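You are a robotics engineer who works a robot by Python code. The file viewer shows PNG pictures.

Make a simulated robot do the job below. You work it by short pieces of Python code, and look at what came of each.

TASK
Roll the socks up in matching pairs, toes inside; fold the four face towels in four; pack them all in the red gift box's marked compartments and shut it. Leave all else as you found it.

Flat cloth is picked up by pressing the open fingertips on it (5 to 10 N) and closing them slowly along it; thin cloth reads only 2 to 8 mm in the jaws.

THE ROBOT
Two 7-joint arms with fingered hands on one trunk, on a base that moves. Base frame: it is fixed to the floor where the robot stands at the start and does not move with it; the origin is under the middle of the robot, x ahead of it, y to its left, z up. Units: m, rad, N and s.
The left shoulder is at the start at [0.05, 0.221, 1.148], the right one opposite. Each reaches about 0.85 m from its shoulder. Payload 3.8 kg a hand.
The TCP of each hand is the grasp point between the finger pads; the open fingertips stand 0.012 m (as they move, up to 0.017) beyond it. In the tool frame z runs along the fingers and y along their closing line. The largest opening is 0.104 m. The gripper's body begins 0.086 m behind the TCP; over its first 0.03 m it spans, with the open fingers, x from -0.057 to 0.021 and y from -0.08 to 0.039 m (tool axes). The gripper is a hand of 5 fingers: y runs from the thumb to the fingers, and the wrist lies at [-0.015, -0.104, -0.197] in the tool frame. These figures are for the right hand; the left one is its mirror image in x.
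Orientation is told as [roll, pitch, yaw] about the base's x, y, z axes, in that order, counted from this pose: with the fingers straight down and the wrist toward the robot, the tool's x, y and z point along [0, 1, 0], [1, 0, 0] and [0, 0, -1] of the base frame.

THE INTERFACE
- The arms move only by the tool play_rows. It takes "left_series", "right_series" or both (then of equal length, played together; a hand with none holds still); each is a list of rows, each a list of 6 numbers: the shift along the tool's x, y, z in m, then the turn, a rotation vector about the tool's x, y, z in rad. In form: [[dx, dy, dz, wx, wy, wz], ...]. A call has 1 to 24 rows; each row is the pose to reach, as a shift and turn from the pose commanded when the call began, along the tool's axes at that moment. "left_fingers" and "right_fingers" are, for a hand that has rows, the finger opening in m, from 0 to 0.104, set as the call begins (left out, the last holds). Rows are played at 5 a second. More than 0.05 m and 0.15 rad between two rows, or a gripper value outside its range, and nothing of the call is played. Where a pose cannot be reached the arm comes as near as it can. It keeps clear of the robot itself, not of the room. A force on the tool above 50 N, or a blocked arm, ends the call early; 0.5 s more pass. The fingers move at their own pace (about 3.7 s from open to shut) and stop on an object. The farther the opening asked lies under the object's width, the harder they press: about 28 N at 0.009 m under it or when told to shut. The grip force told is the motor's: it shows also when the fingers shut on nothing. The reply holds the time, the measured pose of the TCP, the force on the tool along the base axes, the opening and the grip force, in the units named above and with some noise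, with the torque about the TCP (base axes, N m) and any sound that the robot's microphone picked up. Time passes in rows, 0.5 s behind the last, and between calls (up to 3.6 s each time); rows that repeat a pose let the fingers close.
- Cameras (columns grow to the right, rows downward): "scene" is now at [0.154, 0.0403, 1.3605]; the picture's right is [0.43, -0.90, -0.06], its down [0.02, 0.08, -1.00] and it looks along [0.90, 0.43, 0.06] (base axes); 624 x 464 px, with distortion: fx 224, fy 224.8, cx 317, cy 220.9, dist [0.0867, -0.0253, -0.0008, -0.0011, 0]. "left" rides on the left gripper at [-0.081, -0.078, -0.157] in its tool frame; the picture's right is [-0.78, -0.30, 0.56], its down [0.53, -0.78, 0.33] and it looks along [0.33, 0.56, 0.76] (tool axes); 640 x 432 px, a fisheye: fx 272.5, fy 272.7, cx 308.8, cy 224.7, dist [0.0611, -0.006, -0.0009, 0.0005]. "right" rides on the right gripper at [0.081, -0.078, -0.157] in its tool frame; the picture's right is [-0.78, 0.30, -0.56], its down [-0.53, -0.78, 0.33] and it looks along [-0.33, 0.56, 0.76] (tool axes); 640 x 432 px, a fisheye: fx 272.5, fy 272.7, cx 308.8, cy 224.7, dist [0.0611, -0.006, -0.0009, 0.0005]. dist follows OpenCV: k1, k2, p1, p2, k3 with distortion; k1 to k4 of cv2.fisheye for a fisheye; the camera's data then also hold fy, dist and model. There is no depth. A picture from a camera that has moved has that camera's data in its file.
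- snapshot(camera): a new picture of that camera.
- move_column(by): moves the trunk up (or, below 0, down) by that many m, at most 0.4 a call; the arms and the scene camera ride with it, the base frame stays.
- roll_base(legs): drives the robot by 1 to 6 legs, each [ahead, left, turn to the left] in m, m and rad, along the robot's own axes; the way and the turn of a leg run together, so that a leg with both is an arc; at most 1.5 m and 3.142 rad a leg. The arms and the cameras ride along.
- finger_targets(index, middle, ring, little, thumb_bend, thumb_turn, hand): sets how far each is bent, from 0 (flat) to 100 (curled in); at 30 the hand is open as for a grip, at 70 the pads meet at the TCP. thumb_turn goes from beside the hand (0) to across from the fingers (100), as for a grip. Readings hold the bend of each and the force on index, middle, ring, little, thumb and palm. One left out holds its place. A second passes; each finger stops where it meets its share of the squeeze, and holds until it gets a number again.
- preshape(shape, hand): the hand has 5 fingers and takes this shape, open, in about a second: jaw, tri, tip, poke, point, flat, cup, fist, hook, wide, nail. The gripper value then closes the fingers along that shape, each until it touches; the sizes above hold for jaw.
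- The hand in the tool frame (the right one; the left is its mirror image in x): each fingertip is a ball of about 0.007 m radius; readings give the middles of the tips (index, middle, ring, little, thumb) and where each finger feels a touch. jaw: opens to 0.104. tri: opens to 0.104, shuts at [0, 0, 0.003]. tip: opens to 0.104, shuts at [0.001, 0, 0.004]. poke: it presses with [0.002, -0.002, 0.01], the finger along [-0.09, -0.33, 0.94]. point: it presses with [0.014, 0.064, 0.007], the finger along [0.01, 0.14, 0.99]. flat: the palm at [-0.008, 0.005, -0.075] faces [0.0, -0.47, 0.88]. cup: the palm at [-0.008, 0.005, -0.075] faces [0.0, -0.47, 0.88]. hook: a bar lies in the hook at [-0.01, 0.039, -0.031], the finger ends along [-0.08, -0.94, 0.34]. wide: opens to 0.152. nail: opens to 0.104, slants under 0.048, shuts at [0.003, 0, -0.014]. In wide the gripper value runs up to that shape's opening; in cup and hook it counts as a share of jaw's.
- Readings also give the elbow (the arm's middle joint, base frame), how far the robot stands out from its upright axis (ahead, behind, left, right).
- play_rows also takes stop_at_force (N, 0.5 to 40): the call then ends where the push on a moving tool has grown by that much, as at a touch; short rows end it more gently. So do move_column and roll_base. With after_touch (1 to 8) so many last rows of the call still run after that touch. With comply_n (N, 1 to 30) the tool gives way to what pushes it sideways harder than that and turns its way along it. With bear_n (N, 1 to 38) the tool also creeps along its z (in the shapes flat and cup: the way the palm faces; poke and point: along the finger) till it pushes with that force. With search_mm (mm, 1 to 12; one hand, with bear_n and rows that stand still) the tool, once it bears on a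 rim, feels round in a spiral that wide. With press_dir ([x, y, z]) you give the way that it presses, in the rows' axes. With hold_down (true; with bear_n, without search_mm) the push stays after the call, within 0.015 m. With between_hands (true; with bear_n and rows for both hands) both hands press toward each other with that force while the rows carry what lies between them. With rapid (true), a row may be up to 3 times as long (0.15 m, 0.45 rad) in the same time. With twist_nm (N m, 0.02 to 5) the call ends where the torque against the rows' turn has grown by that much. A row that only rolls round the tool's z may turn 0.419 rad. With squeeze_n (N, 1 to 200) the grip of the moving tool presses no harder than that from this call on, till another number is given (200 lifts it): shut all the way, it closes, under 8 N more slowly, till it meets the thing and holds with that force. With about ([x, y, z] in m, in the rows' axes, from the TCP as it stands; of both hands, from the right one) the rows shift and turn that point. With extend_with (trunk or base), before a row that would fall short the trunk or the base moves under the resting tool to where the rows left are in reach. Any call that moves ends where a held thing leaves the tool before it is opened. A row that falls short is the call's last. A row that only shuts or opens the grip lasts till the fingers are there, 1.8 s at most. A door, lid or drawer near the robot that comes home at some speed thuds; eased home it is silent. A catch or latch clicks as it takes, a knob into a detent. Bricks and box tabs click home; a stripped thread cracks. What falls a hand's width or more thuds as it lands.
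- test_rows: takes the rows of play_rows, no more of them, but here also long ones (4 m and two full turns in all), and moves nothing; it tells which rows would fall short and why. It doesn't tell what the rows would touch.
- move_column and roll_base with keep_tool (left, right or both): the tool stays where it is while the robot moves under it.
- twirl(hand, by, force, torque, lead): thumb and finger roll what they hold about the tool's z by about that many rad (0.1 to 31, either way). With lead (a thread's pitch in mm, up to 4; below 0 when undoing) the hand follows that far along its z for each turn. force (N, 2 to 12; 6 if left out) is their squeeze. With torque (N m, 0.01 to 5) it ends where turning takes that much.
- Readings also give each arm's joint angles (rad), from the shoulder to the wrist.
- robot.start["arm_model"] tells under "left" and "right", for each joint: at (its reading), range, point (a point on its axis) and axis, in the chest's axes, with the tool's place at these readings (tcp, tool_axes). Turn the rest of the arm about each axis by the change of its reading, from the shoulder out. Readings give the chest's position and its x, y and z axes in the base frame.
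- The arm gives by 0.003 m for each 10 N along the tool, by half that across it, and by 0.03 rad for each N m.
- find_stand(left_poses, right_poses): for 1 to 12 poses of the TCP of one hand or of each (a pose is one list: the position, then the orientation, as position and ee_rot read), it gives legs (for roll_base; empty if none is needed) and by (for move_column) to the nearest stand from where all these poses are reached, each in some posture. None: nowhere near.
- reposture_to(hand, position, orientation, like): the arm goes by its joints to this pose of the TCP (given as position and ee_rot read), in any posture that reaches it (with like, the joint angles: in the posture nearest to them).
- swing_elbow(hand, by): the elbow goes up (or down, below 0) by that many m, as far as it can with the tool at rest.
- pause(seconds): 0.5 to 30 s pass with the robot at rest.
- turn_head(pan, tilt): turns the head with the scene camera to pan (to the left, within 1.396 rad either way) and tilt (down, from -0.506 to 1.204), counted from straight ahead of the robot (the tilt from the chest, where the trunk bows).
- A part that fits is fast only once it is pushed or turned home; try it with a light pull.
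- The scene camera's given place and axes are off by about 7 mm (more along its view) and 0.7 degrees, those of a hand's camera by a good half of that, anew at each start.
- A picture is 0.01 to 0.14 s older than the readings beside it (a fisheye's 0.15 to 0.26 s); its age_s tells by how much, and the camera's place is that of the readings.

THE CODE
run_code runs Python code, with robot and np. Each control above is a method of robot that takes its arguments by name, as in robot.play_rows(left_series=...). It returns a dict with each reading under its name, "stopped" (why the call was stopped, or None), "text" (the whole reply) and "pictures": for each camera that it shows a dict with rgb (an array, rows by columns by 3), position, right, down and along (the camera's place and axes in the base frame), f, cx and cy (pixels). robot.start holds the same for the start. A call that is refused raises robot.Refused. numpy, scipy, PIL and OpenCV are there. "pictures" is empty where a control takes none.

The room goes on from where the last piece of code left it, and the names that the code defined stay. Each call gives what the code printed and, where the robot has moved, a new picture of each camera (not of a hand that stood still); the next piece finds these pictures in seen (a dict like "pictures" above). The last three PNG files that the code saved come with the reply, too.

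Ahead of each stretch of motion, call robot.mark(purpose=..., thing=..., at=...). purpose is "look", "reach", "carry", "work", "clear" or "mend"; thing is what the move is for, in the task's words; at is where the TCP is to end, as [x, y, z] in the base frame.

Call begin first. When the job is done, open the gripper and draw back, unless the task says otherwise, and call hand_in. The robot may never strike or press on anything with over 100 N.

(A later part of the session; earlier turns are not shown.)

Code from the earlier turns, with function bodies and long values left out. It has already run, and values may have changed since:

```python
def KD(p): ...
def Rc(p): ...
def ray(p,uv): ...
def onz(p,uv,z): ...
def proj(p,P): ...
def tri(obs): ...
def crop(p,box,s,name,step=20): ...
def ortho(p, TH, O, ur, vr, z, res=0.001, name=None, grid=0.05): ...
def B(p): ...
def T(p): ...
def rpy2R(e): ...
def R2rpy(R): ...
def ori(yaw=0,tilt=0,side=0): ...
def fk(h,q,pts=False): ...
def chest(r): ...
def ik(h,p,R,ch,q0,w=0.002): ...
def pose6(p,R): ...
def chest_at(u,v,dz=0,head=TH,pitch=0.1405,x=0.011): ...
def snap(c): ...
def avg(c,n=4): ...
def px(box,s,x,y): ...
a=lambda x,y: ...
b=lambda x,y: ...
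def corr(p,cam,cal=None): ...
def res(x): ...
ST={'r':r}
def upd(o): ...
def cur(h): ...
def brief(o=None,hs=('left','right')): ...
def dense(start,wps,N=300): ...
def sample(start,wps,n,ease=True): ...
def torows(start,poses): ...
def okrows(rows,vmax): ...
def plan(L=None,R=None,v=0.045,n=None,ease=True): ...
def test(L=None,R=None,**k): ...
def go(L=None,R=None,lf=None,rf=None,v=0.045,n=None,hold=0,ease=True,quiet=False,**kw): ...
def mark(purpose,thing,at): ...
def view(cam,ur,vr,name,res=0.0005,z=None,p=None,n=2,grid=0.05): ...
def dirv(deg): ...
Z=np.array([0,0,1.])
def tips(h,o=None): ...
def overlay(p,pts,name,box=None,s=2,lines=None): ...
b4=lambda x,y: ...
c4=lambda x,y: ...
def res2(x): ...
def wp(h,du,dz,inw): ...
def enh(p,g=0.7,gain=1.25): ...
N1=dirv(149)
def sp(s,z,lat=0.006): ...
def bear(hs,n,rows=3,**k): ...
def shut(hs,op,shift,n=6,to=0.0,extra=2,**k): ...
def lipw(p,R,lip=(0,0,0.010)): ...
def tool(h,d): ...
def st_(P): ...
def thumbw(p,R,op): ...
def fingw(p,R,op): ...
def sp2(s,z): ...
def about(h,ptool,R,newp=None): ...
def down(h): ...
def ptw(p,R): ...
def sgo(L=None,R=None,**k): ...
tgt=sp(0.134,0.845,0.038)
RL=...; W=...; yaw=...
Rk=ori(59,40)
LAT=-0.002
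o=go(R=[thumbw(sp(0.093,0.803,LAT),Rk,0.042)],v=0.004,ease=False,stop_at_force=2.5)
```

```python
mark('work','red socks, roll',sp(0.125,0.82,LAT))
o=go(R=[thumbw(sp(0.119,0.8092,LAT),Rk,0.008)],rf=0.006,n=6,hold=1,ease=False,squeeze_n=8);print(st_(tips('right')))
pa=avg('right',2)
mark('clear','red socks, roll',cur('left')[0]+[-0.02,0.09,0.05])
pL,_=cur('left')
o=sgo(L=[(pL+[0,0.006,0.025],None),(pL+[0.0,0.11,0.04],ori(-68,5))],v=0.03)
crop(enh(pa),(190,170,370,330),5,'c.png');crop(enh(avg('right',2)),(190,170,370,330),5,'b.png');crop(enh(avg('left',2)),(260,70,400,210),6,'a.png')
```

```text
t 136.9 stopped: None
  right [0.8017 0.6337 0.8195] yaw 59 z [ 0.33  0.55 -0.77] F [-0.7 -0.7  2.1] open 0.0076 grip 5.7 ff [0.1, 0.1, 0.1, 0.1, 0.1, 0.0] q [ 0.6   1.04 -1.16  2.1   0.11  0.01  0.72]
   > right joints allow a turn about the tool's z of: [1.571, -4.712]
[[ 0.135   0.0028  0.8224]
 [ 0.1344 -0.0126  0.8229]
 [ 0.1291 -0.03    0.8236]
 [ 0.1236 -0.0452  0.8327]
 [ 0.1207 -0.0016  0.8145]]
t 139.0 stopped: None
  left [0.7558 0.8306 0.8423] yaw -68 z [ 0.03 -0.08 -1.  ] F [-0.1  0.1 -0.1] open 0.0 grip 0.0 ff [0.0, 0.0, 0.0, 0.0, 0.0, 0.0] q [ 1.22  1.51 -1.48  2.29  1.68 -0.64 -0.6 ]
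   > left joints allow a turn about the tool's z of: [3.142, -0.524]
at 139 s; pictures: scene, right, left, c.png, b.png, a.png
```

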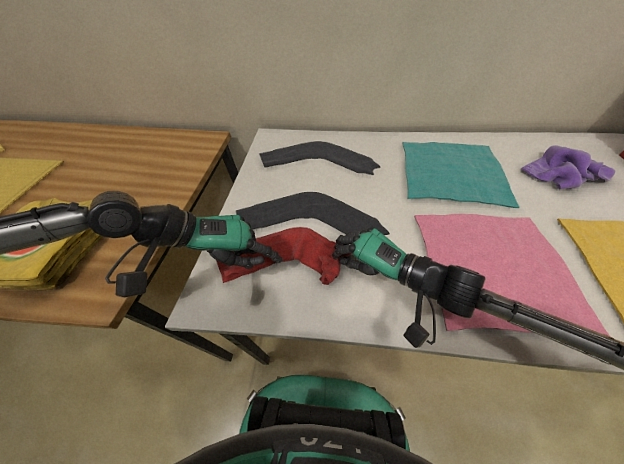

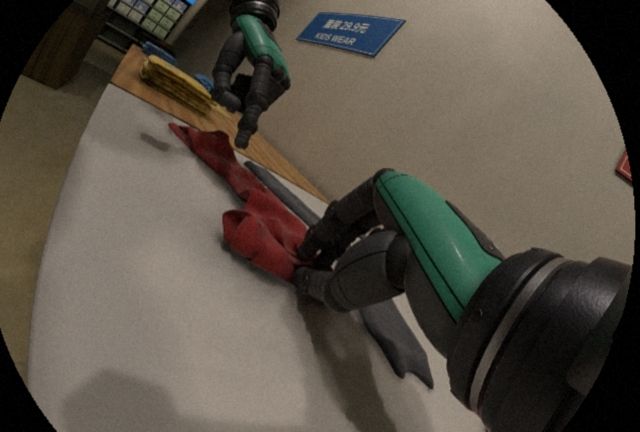

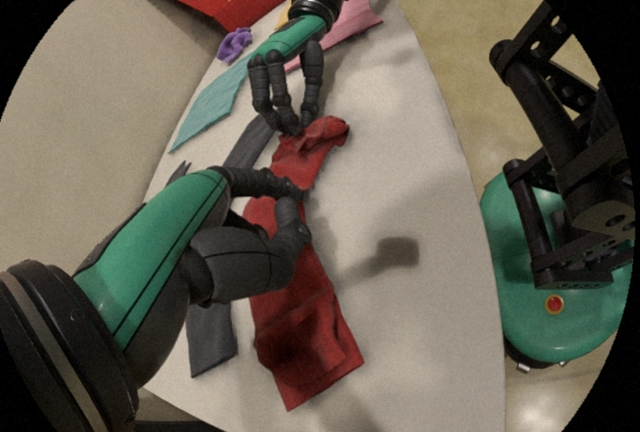

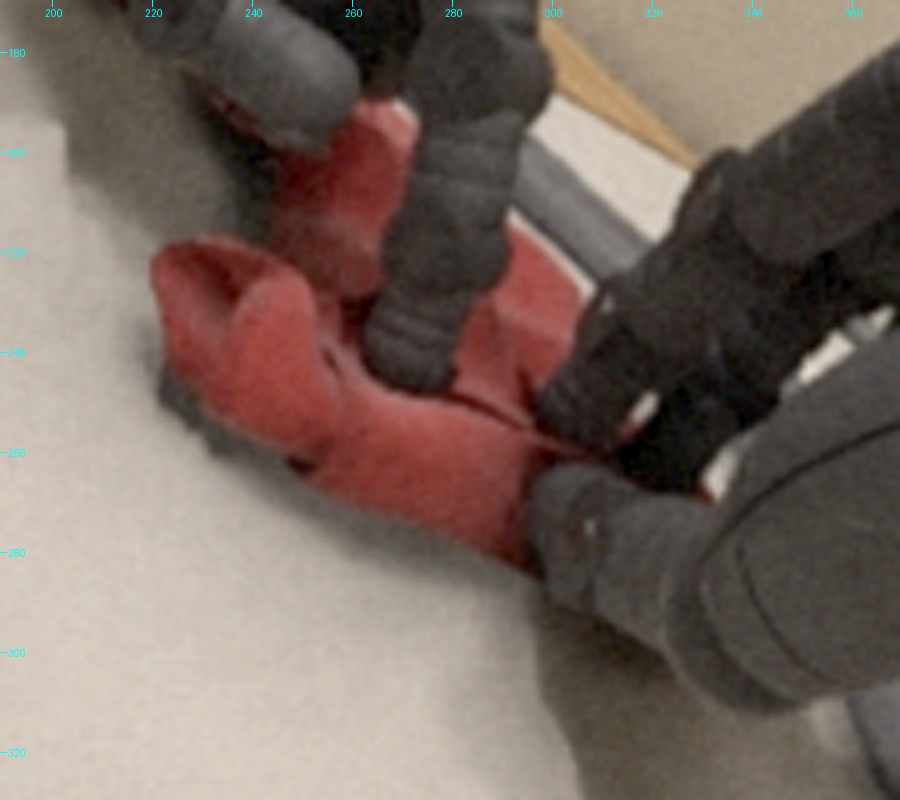

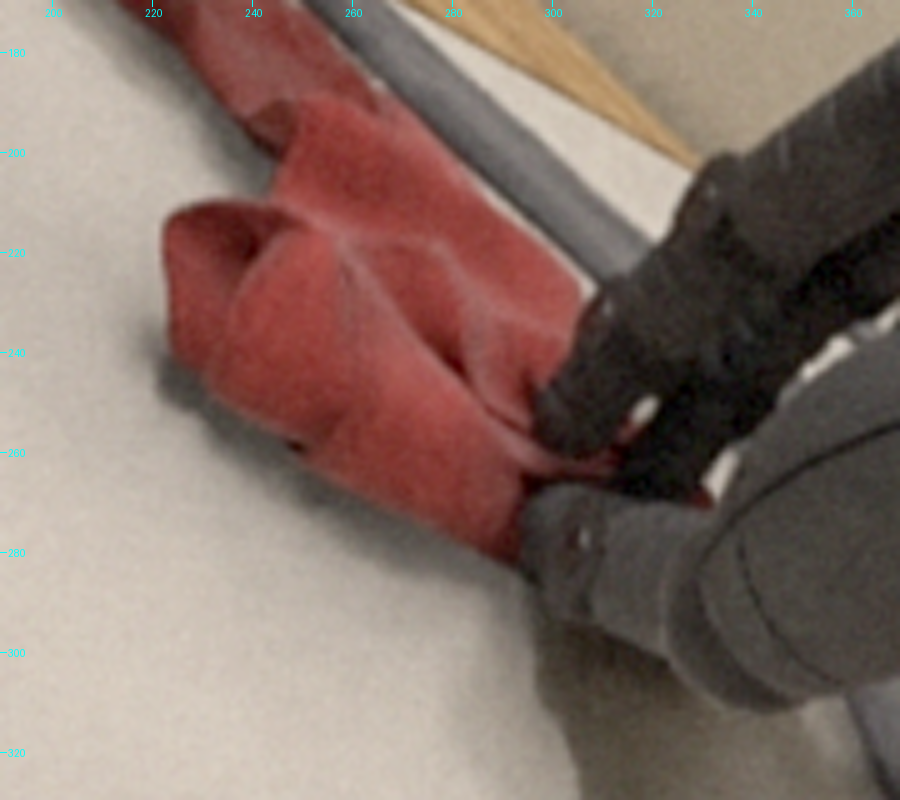

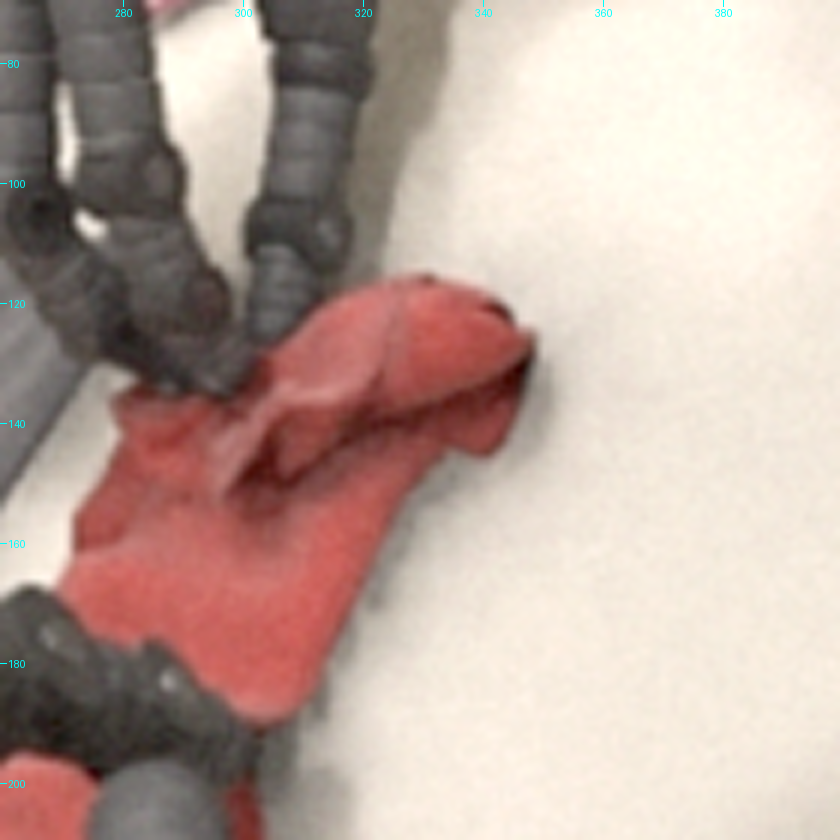

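```python
_=view('scene',(0.68,0.92),(0.52,0.96),'c.png',p=enh(avg('scene',3)),res=0.0004)
mark('work','red socks, roll',sp(0.16,0.85,LAT-0.003))
o=upd(robot.play_rows(right_series=[[0]*6]*2,right_fingers=0.0,squeeze_n=12));brief(o,['right'])
W=[(sp(0.132,0.836,LAT-0.001),ori(59,22)),(sp(0.148,0.85,LAT-0.003),ori(60,0)),(sp(0.165,0.853,LAT-0.004),ori(61,-15))]
o=sgo(R=W,v=0.02)
crop(enh(avg('right',2)),(190,170,370,330),5,'b.png');crop(enh(avg('left',2)),(260,70,400,210),6,'a.png')
```

```text
t 139.9 stopped: None
  right [0.8019 0.6336 0.8193] yaw 59 z [ 0.33  0.55 -0.77] F [-0.1 -0.4  2.3] open 0.0032 grip 11.8 ff [0.0, 0.0, 0.0, 0.1, 0.0, 0.0] q [ 0.6   1.04 -1.16  2.1   0.11  0.01  0.72]
   > right joints allow a turn about the tool's z of: [1.571, -4.712]
t 142.2 stopped: None
  right [0.8245 0.6652 0.8525] yaw 61 z [-0.12 -0.23 -0.97] F [0.6 0.2 0.1] open 0.0028 grip 12.0 ff [0.0, 0.0, 0.1, 0.1, 0.1, 0.1] q [ 1.74  0.52 -1.82  1.86  1.4  -0.97  0.32]
   > right joints allow a turn about the tool's z of: [2.967, -2.618]
at 142 s; pictures: scene, right, c.png, b.png, a.png
```

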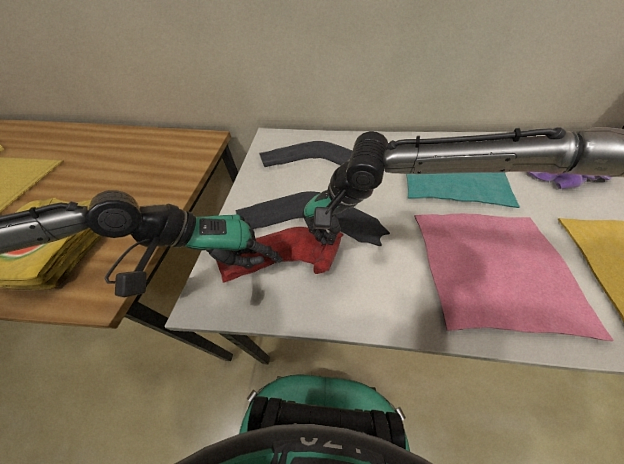

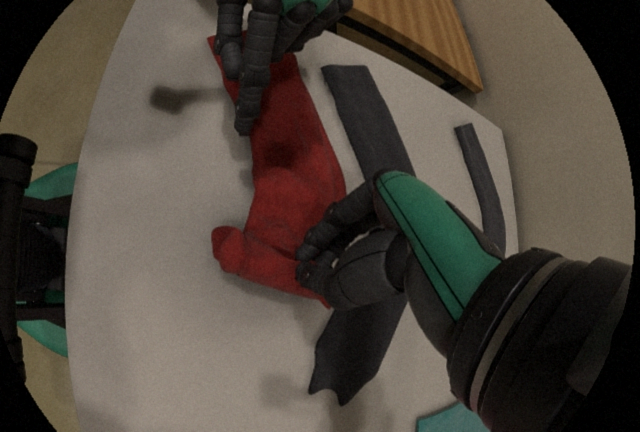

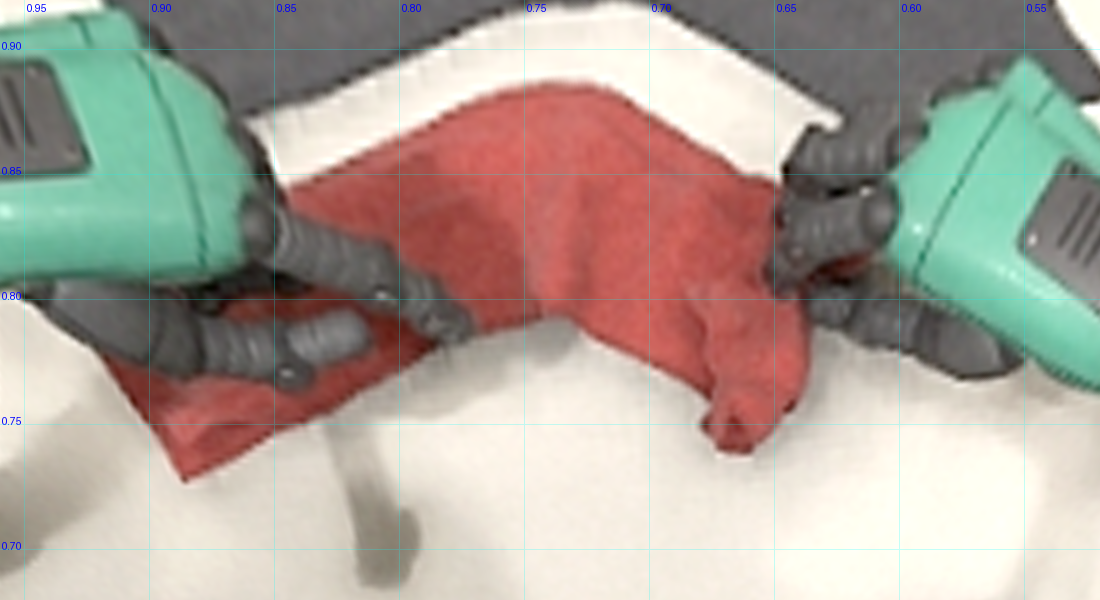

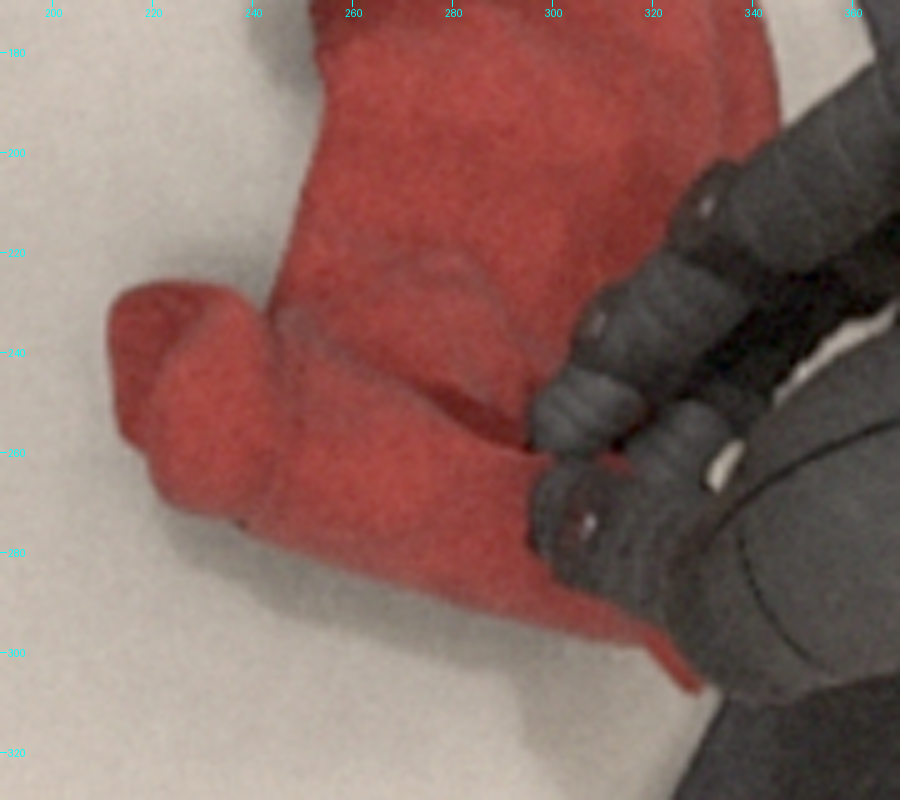

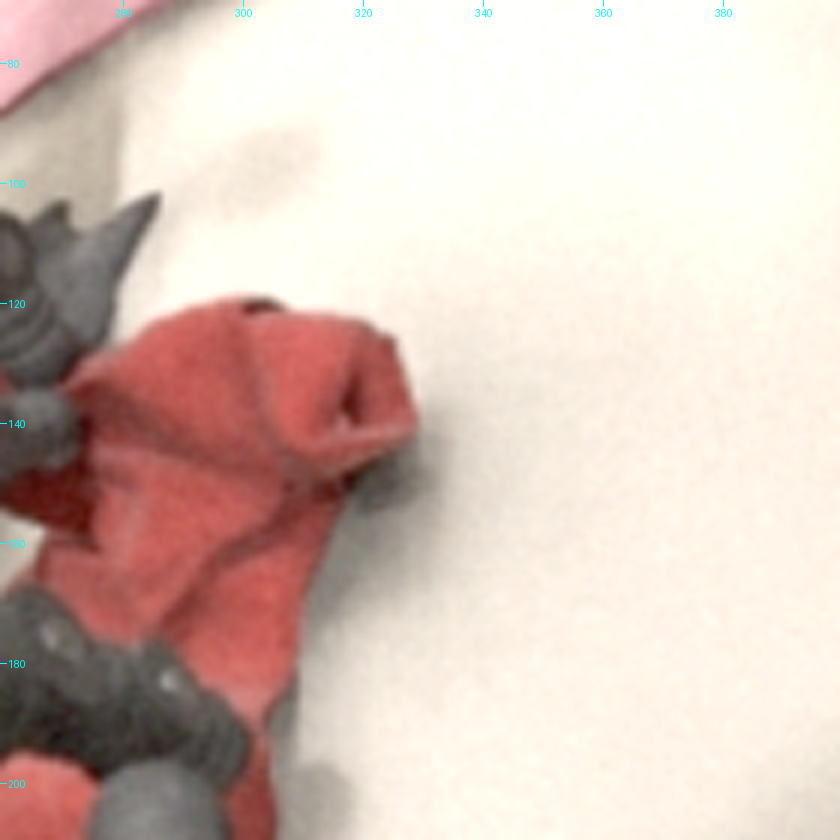

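```python
W=[(sp(0.178,0.862,LAT-0.003),ori(64,-22)),(sp(0.203,0.855,LAT),ori(70,-30)),(sp(0.218,0.838,LAT+0.004),ori(76,-32))]
pL,_=cur('left')
mark('work','red socks, roll',W[-1][0])
o=sgo(R=W,L=[(pL+[-0.015,0.03,0.0],None)],v=0.015)
print(W[-1][0])
crop(enh(avg('right',2)),(190,170,370,330),5,'b.png');crop(enh(avg('left',2)),(240,70,400,230),6,'a.png');_=view('scene',(0.68,0.92),(0.52,0.96),'c.png',p=enh(avg('scene',3)),res=0.0004)
```

```text
t 144.0 stopped: None
  left [0.7409 0.8611 0.8425] yaw -68 z [ 0.03 -0.08 -1.  ] F [ 0.  -0.1  0.1] open 0.0 grip 0.1 ff [0.0, 0.0, 0.0, 0.0, 0.0, 0.1] q [ 1.2   1.62 -1.48  2.31  1.82 -0.63 -0.77]
  right [0.8462 0.7154 0.8368] yaw 76 z [-0.14 -0.52 -0.85] F [0.8 0.5 0.4] open 0.0028 grip 11.6 ff [0.1, 0.1, 0.0, 0.0, 0.0, 0.0] q [ 1.7   0.08 -1.8   1.34  1.62 -1.26 -0.08]
   > left joints allow a turn about the tool's z of: [3.142, -0.349]
   > right joints allow a turn about the tool's z of: [1.745, -1.047]
[0.8456 0.7149 0.838 ]
at 144 s; pictures: scene, right, left, b.png, a.png, c.png
```

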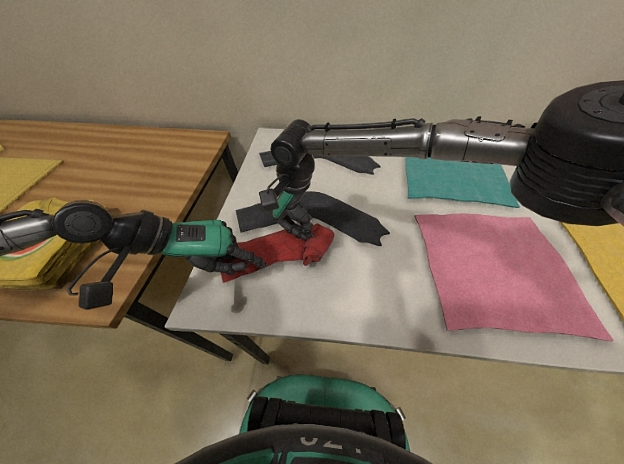

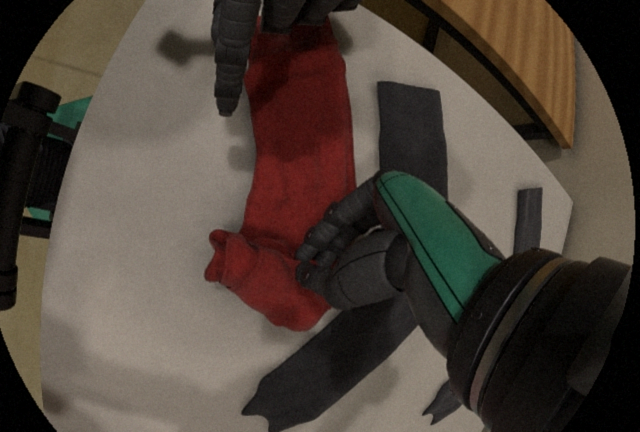

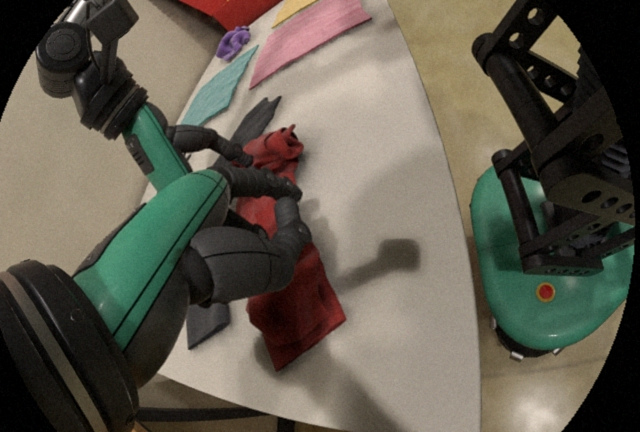

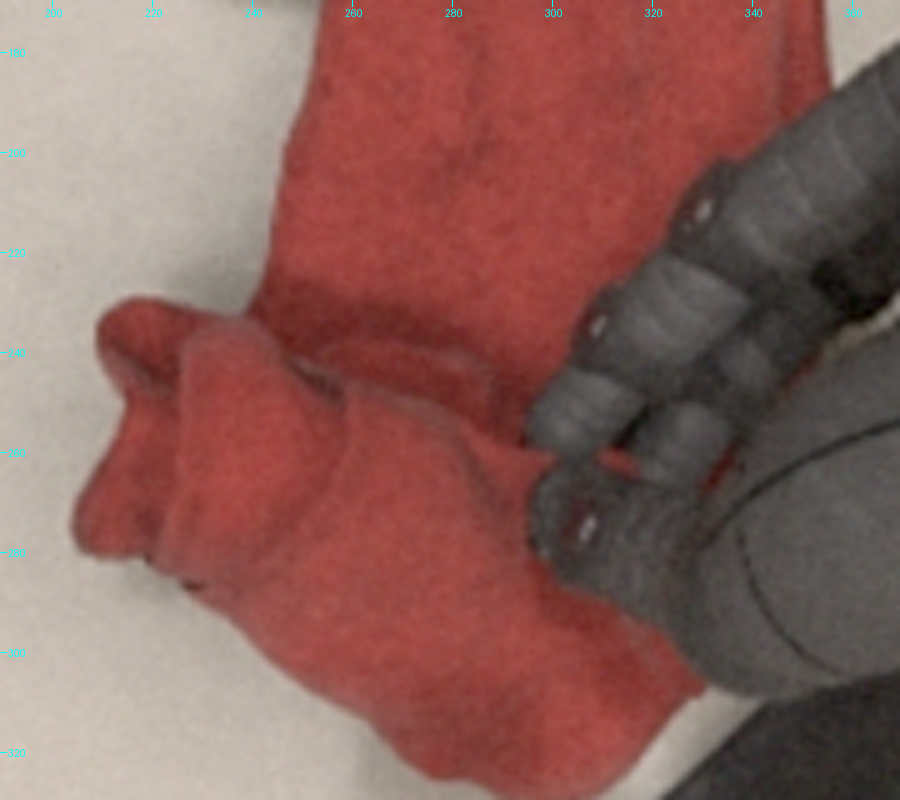

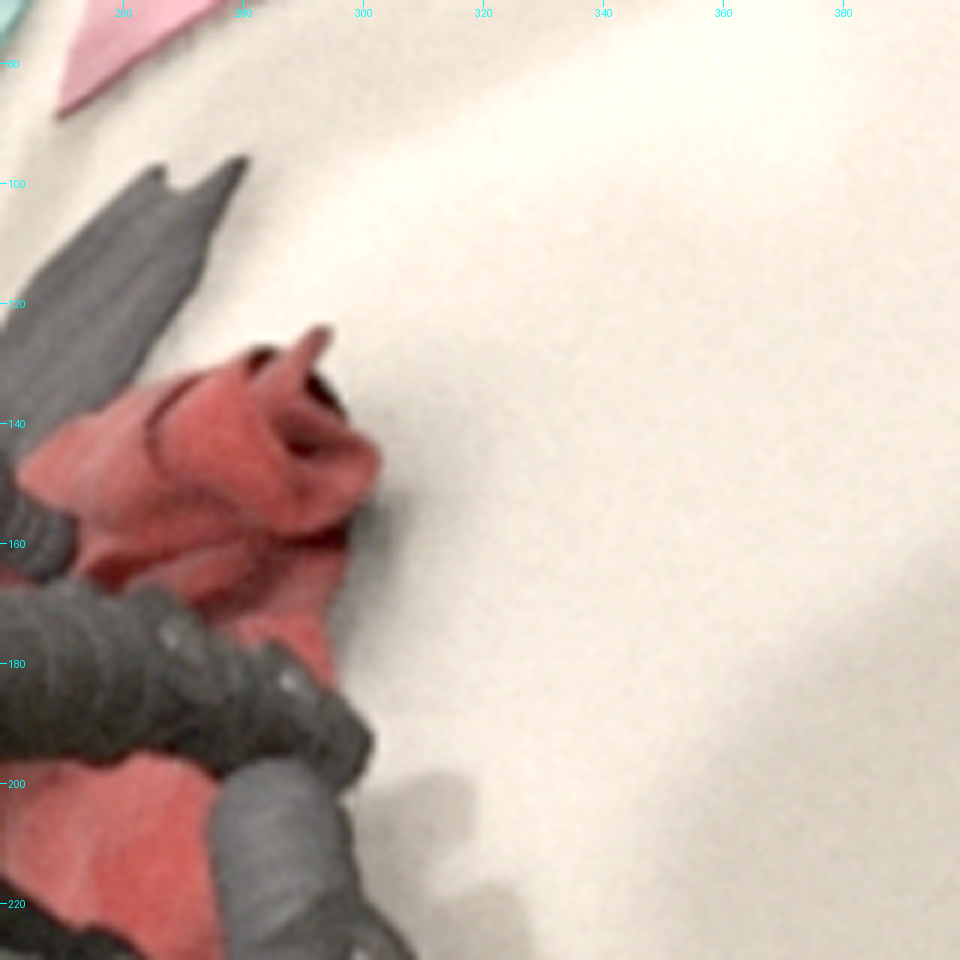

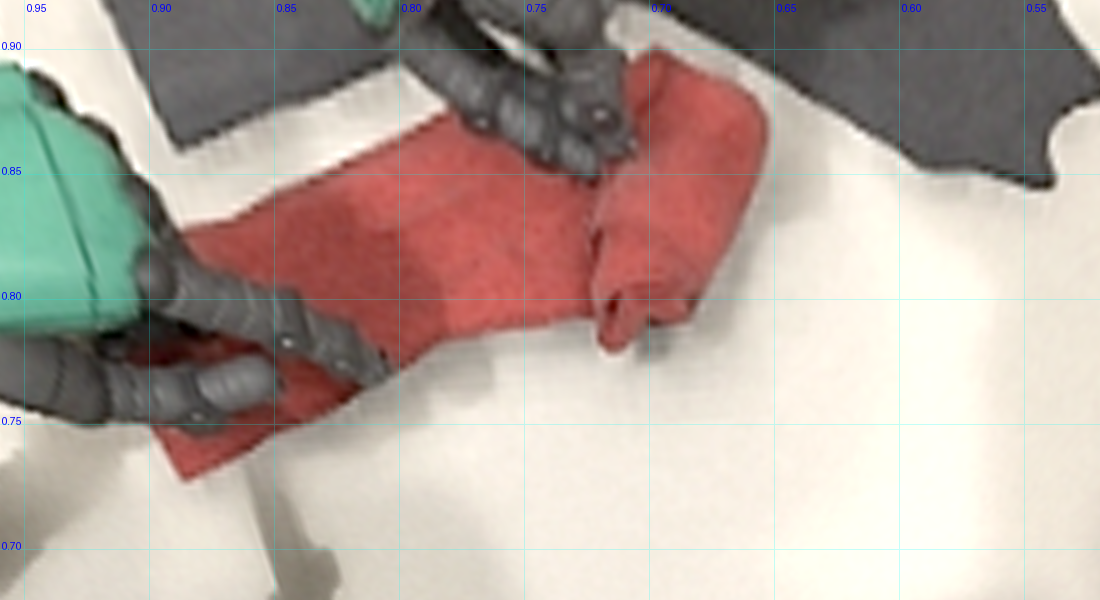

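```python
def handpts(h,p,R,ft=None):
    m=1 if h=='right' else -1
    ft=np.array(ft if ft is not None else ST['r'][h+'_fingertips'])*[m,1,1];segs=[]
    wr=np.array([-0.015,-0.104,-0.197]);pb=np.array([-0.015,-0.06,-0.145])
    segs.append((wr,pb,0.038))
    for i,x in enumerate((0.012,-0.008,-0.028,-0.046)):
        k=np.array([x,0.026,-0.088]);t=ft[i];mid=(k+t)/2;d=np.linalg.norm(t-k);b=np.sqrt(max(0.05**2-(d/2)**2,0))
        n=np.array([0,(t-k)[2],-(t-k)[1]]);n/=np.linalg.norm(n);pip=mid+n*b
        segs+=[(np.array([x*0.7,-0.055,-0.145]),k,0.016),(k,pip,0.011),(pip,t,0.010)]
    tb=np.array([0.005,-0.04,-0.115]);t=ft[4];mid=(tb+t)/2+[0,-0.015,0];segs+=[(tb,mid,0.018),(mid,t,0.011)]
    cam=np.array([0.085,-0.083,-0.165]);segs+=[(cam,cam+1e-4,0.025),(cam,wr,0.01)]
    P=[];Rr=[]
    for a,b,r_ in segs:
        for t in np.linspace(0,1,6): P.append((a+(b-a)*t)*[m,1,1]);Rr.append(r_)
    return np.array(p)+T(np.array(P)@R.T),np.array(Rr)
def clear(pl,pr,fl=None,fr=None):
    A,a=handpts('left',*pl,fl);Bq,b=handpts('right',*pr,fr);D=np.linalg.norm(A[:,None]-Bq[None],axis=2)-a[:,None]-b[None];i,j=np.unravel_index(D.argmin(),D.shape);return round(D.min(),3),i//6,j//6
La=corr(avg('left',2),'left');Ra=corr(avg('right',2),'right')
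for a_,b_ in (((160,430),(340,405)),((378,460),(120,310)),((325,330),(90,535)),((25,470),(540,455))):
    X,e=tri([(La,px((240,70),6,*a_)),(Ra,px((190,170),5,*b_))]);print(T(X),e)
pR,RR=cur('right')
tg=np.array([0.812,0.706,0.828])
for tr_ in (-32,-15,-5):
  pr=about('right',[0,0,0.004],ori(76,tr_))
  for yaw,side in ((-62,0),(-62,-20),(-62,20),(-50,0),(-70,20)):
    Rl=ori(yaw,10,side);print(tr_,yaw,side,T(Rl[:,2]).round(2),clear(ptw(tg,Rl),pr),clear(ptw(tg+Z*0.025,Rl),pr))
```

```text
[0.8016 0.7154 0.8494] [0.0027, 0.0027]
[0.7729 0.7147 0.822 ] [0.0018, 0.0018]
[0.7789 0.6859 0.8331] [0.0006, 0.0006]
[0.8264 0.7185 0.8582] [0.0023, 0.0023]
-32 -62 0 [ 0.08 -0.15 -0.98] (np.float64(-0.018), np.int64(10), np.int64(1)) (np.float64(-0.018), np.int64(10), np.int64(1))
-32 -62 -20 [-0.23 -0.3  -0.93] (np.float64(-0.025), np.int64(7), np.int64(2)) (np.float64(-0.026), np.int64(7), np.int64(1))
-32 -62 20 [ 0.38  0.02 -0.93] (np.float64(0.004), np.int64(11), np.int64(2)) (np.float64(0.004), np.int64(11), np.int64(1))
-32 -50 0 [ 0.11 -0.13 -0.98] (np.float64(-0.004), np.int64(10), np.int64(1)) (np.float64(-0.004), np.int64(10), np.int64(1))
-32 -70 20 [ 0.38 -0.04 -0.93] (np.float64(-0.001), np.int64(11), np.int64(2)) (np.float64(-0.002), np.int64(10), np.int64(1))
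-15 -62 0 [ 0.08 -0.15 -0.98] (np.float64(-0.012), np.int64(10), np.int64(1)) (np.float64(-0.014), np.int64(11), np.int64(1))
-15 -62 -20 [-0.23 -0.3  -0.93] (np.float64(-0.012), np.int64(8), np.int64(2)) (np.float64(-0.017), np.int64(8), np.int64(2))
-15 -62 20 [ 0.38  0.02 -0.93] (np.float64(-0.002), np.int64(11), np.int64(2)) (np.float64(-0.004), np.int64(11), np.int64(1))
-15 -50 0 [ 0.11 -0.13 -0.98] (np.float64(-0.001), np.int64(10), np.int64(1)) (np.float64(-0.002), np.int64(11), np.int64(1))
-15 -70 20 [ 0.38 -0.04 -0.93] (np.float64(-0.009), np.int64(11), np.int64(2)) (np.float64(-0.011), np.int64(11), np.int64(1))
-5 -62 0 [ 0.08 -0.15 -0.98] (np.float64(-0.005), np.int64(8), np.int64(2)) (np.float64(-0.008), np.int64(8), np.int64(2))
-5 -62 -20 [-0.23 -0.3  -0.93] (np.float64(-0.006), np.int64(5), np.int64(2)) (np.float64(-0.014), np.int64(8), np.int64(2))
-5 -62 20 [ 0.38  0.02 -0.93] (np.float64(-0.001), np.int64(11), np.int64(2)) (np.float64(-0.001), np.int64(11), np.int64(2))
-5 -50 0 [ 0.11 -0.13 -0.98] (np.float64(0.007), np.int64(8), np.int64(3)) (np.float64(0.003), np.int64(8), np.int64(2))
-5 -70 20 [ 0.38 -0.04 -0.93] (np.float64(-0.009), np.int64(11), np.int64(2)) (np.float64(-0.009), np.int64(11), np.int64(2))
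at 144 s; pictures: none, as the robot has not moved
```

```python
ch=chest(ST['r']);qL=np.array(ST['r']['left_joint angles'])
prF=(np.array([0.842,0.738,0.832]),ori(92,-12))
res_=[]
for tg in (np.array([0.805,0.715,0.835]),):
  for yaw in (-35,-45,-55,-65):
    for tl in (10,22,34):
      for side in (0,15,30):
        Rl=ori(yaw,tl,side);pl=ptw(tg,Rl);c=min(clear(pl,prF)[0],clear(ptw(tg+Z*0.025,Rl),prF)[0])
        if c<0.008: continue
        q,e=ik('left',B(pl[0]),Rl,ch,qL);A,a=handpts('left',*pl)
        res_.append((c,yaw,tl,side,round(e,3),round(q[3],2),round((A[:,2]-a).min(),3),round((A[:,0]-a).min(),3)))
for x in sorted(res_,key=lambda x:(x[4]>0.003,-x[0])): print(tuple(float(y) for y in x))
```

```text
(0.015, -35.0, 34.0, 15.0, 0.0, 2.4, 0.824, 0.551)
(0.015, -35.0, 34.0, 30.0, 0.0, 2.37, 0.816, 0.528)
(0.015, -45.0, 34.0, 30.0, 0.0, 2.37, 0.816, 0.545)
(0.013, -35.0, 34.0, 0.0, 0.0, 2.34, 0.824, 0.565)
(0.013, -55.0, 34.0, 30.0, 0.0, 2.34, 0.816, 0.559)
(0.012, -45.0, 34.0, 15.0, 0.0, 2.36, 0.824, 0.561)
(0.009, -35.0, 22.0, 0.0, 0.0, 2.45, 0.824, 0.578)
(0.016, -35.0, 10.0, 30.0, 0.017, 2.46, 0.824, 0.564)
(0.016, -35.0, 22.0, 15.0, 0.012, 2.46, 0.824, 0.563)
(0.015, -35.0, 22.0, 30.0, 0.005, 2.46, 0.824, 0.542)
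(0.015, -45.0, 22.0, 30.0, 0.007, 2.46, 0.824, 0.555)
(0.009, -45.0, 10.0, 30.0, 0.022, 2.46, 0.824, 0.564)
at 144 s; pictures: none, as the robot has not moved
```

```python
mark('work','red socks, roll',prF[0])
RL=ori(-42,32,10)
o=sgo(R=[prF],L=[ptw([0.775,0.765,0.87],RL)],v=0.02)
Rb=avg('right',2);Lb=avg('left',2)
crop(enh(Rb),(170,150,370,340),5,'b.png');crop(enh(Lb),(220,90,400,270),5,'a.png');_=view('scene',(0.68,0.92),(0.52,0.96),'c.png',p=enh(avg('scene',3)),res=0.0004)
```

```text
t 146.5 stopped: None
  left [0.7458 0.8125 0.8346] yaw -42 z [ 0.51 -0.22 -0.83] F [-0.   0.1 -0.1] open 0.0 grip 0.1 ff [0.0, 0.0, 0.1, 0.1, 0.0, 0.1] q [ 1.77  1.64 -2.57  2.51 -1.02 -0.49  1.8 ]
  right [0.8422 0.7373 0.833 ] yaw 92 z [ 0.01 -0.21 -0.98] F [0.6 0.2 0.4] open 0.0028 grip 11.6 ff [0.0, 0.1, 0.0, 0.0, 0.0, 0.0] q [ 1.6   0.27 -1.72  1.51  1.65 -0.98 -0.42]
   > left joints allow a turn about the tool's z of: [4.014, 0.0]
   > right joints allow a turn about the tool's z of: [2.793, -1.396]
at 147 s; pictures: scene, right, left, b.png, a.png, c.png
```

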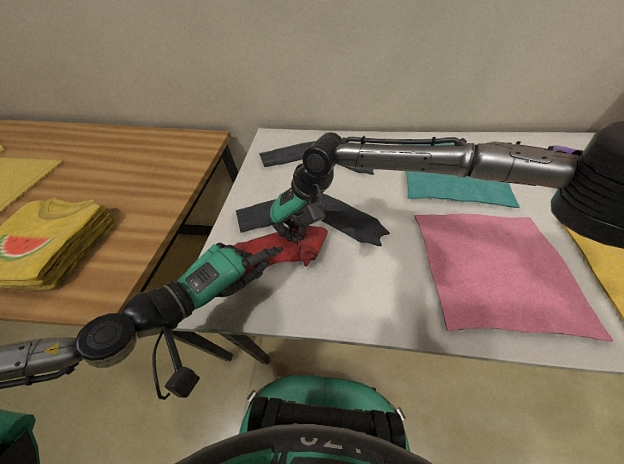

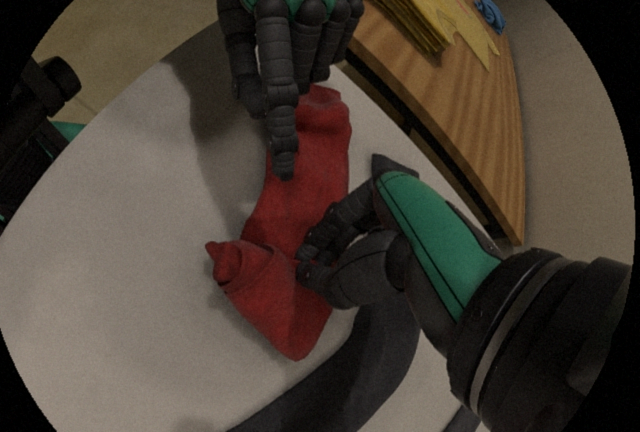

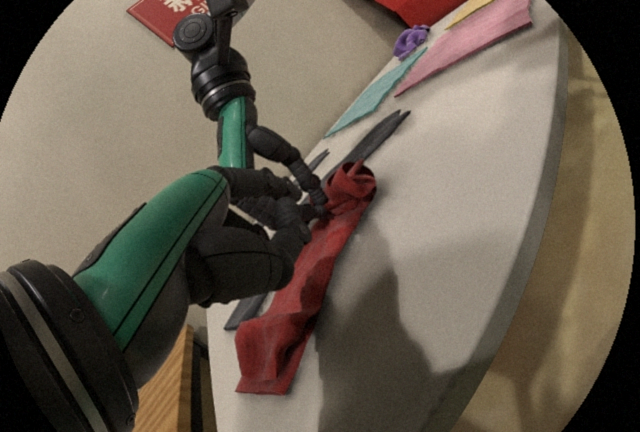

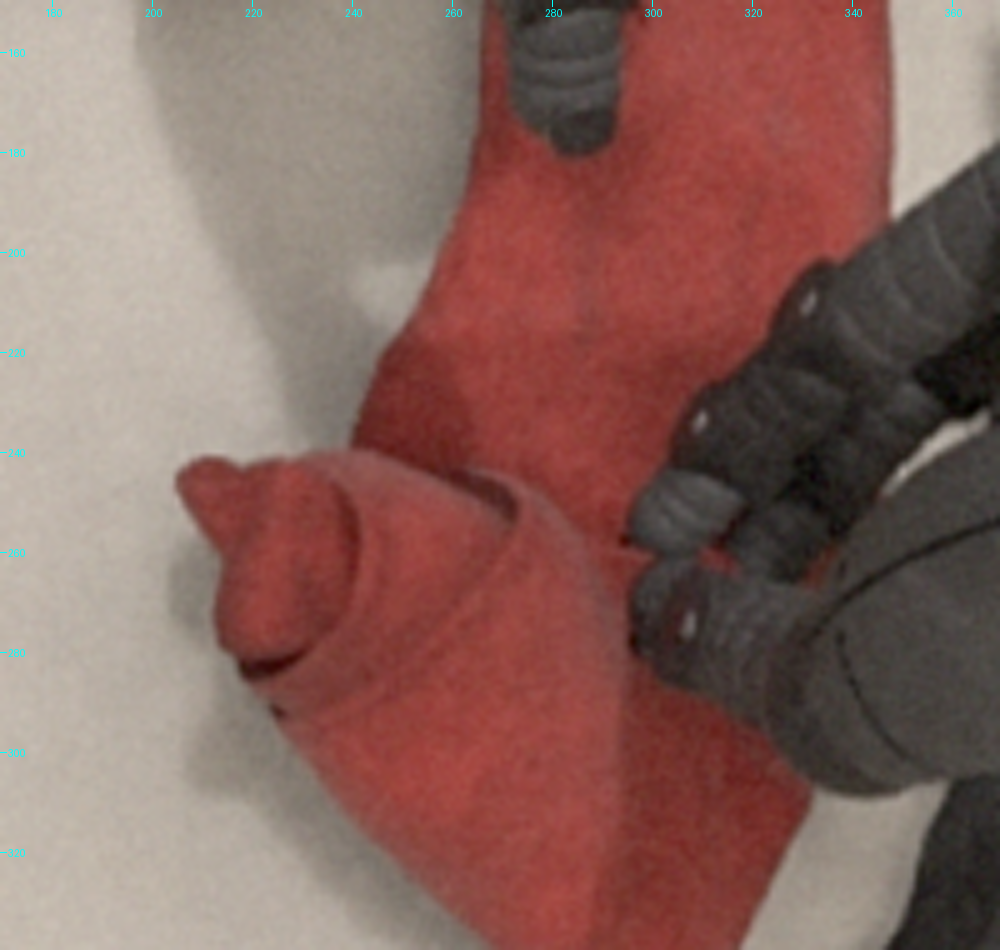

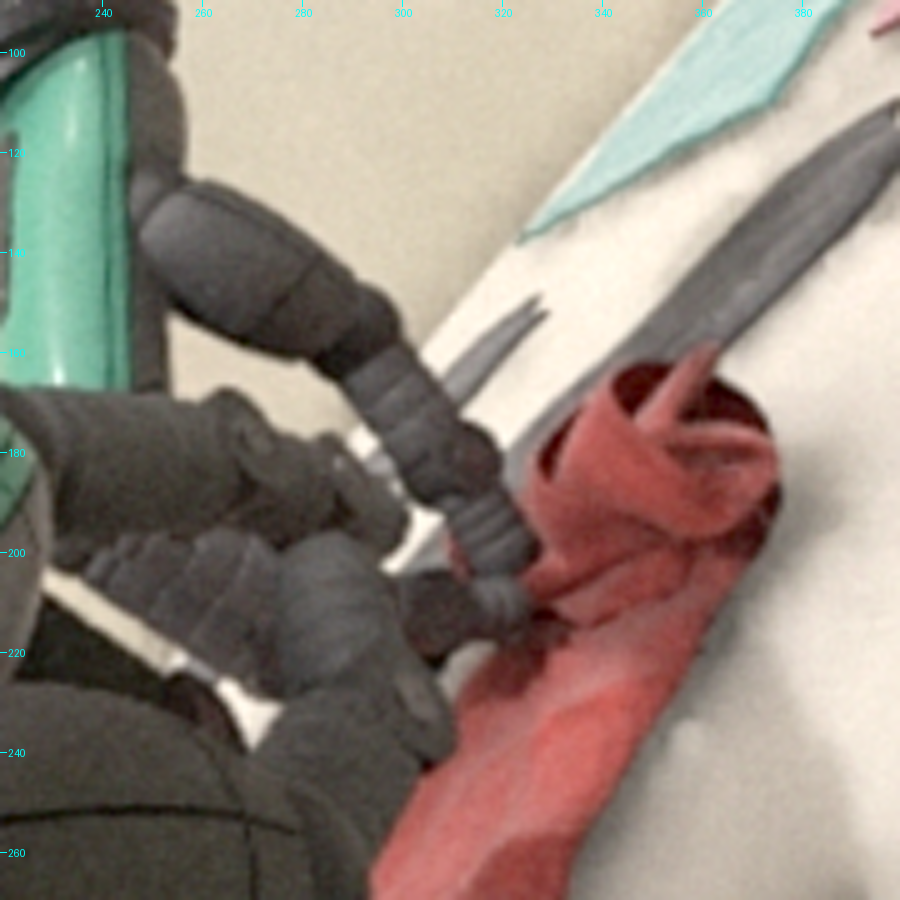

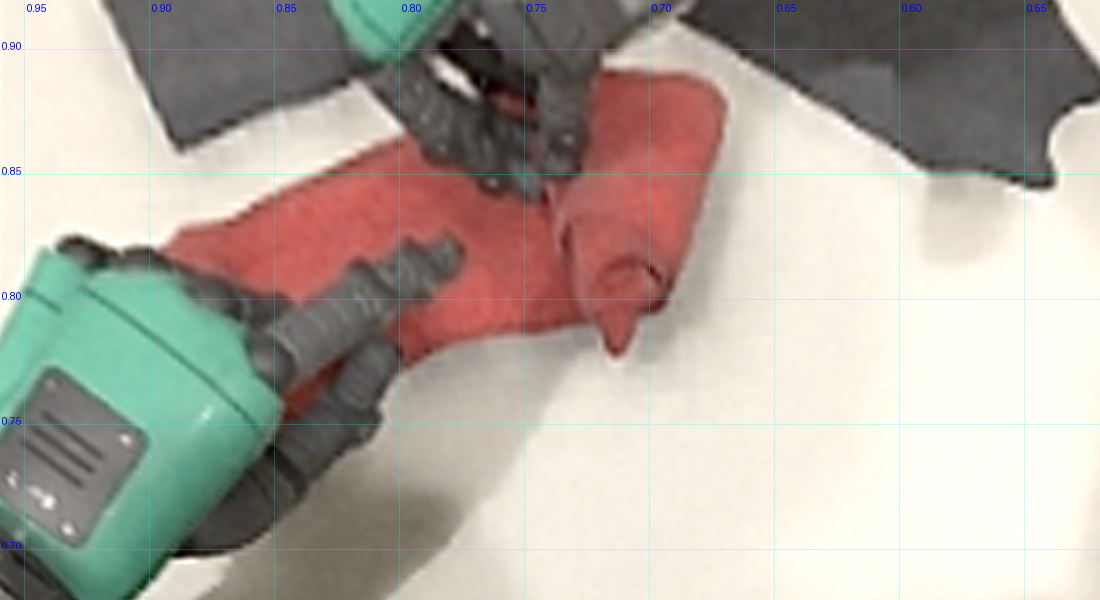

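```python
tg=np.array([0.803,0.717,0.834])
print(clear(ptw(tg,RL),cur('right')),clear(ptw(tg+Z*0.03,RL),cur('right')))
mark('work','red socks, roll',ptw(tg,RL)[0])
o=sgo(L=[ptw(tg+[-0.006,0.008,0.032],RL),ptw(tg+Z*0.012,RL),ptw(tg,RL)],v=0.015)
pR,RR=cur('right')
mark('clear','red socks, roll',pR+Z*0.03)
o=sgo(R=[(pR+[0.002,-0.004,0.008],None)],rf=0.016,n=4,ease=False,quiet=True)
o=sgo(R=[(pR+[0.008,-0.01,0.035],ori(92,-5)),(pR+[0.012,-0.04,0.04],ori(88,15))],rf=0.06,v=0.02)
Rb=avg('right',2);Lb=avg('left',2)
crop(enh(Rb),(170,150,370,340),5,'b.png');crop(enh(Lb),(220,110,400,290),5,'a.png');_=view('scene',(0.68,0.92),(0.52,0.96),'c.png',p=enh(avg('scene',3)),res=0.0004)
```

```text
(np.float64(0.016), np.int64(11), np.int64(2)) (np.float64(0.013), np.int64(11), np.int64(2))
t 148.6 stopped: None
  left [0.7712 0.7631 0.8023] yaw -42 z [ 0.5  -0.21 -0.84] F [-0.1 -0.   0.3] open 0.0 grip 0.1 ff [0.0, 0.1, 0.1, 0.0, 0.0, 0.0] q [ 1.36  1.27 -2.19  2.39 -0.85 -0.75  1.77]
   > left joints allow a turn about the tool's z of: [4.887, -2.618]
t 151.2 stopped: None
  right [0.8537 0.6965 0.8731] yaw 88 z [ 0.01  0.26 -0.97] F [0.1 0.1 0.5] open 0.0584 grip 0.0 ff [0.1, 0.1, 0.1, 0.1, 0.0, 0.0] q [ 1.37  0.66 -1.47  1.73  1.86 -0.74 -0.76]
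   > right joints allow a turn about the tool's z of: [0.349, -2.443]
at 151 s; pictures: scene, right, left, b.png, a.png, c.png
```

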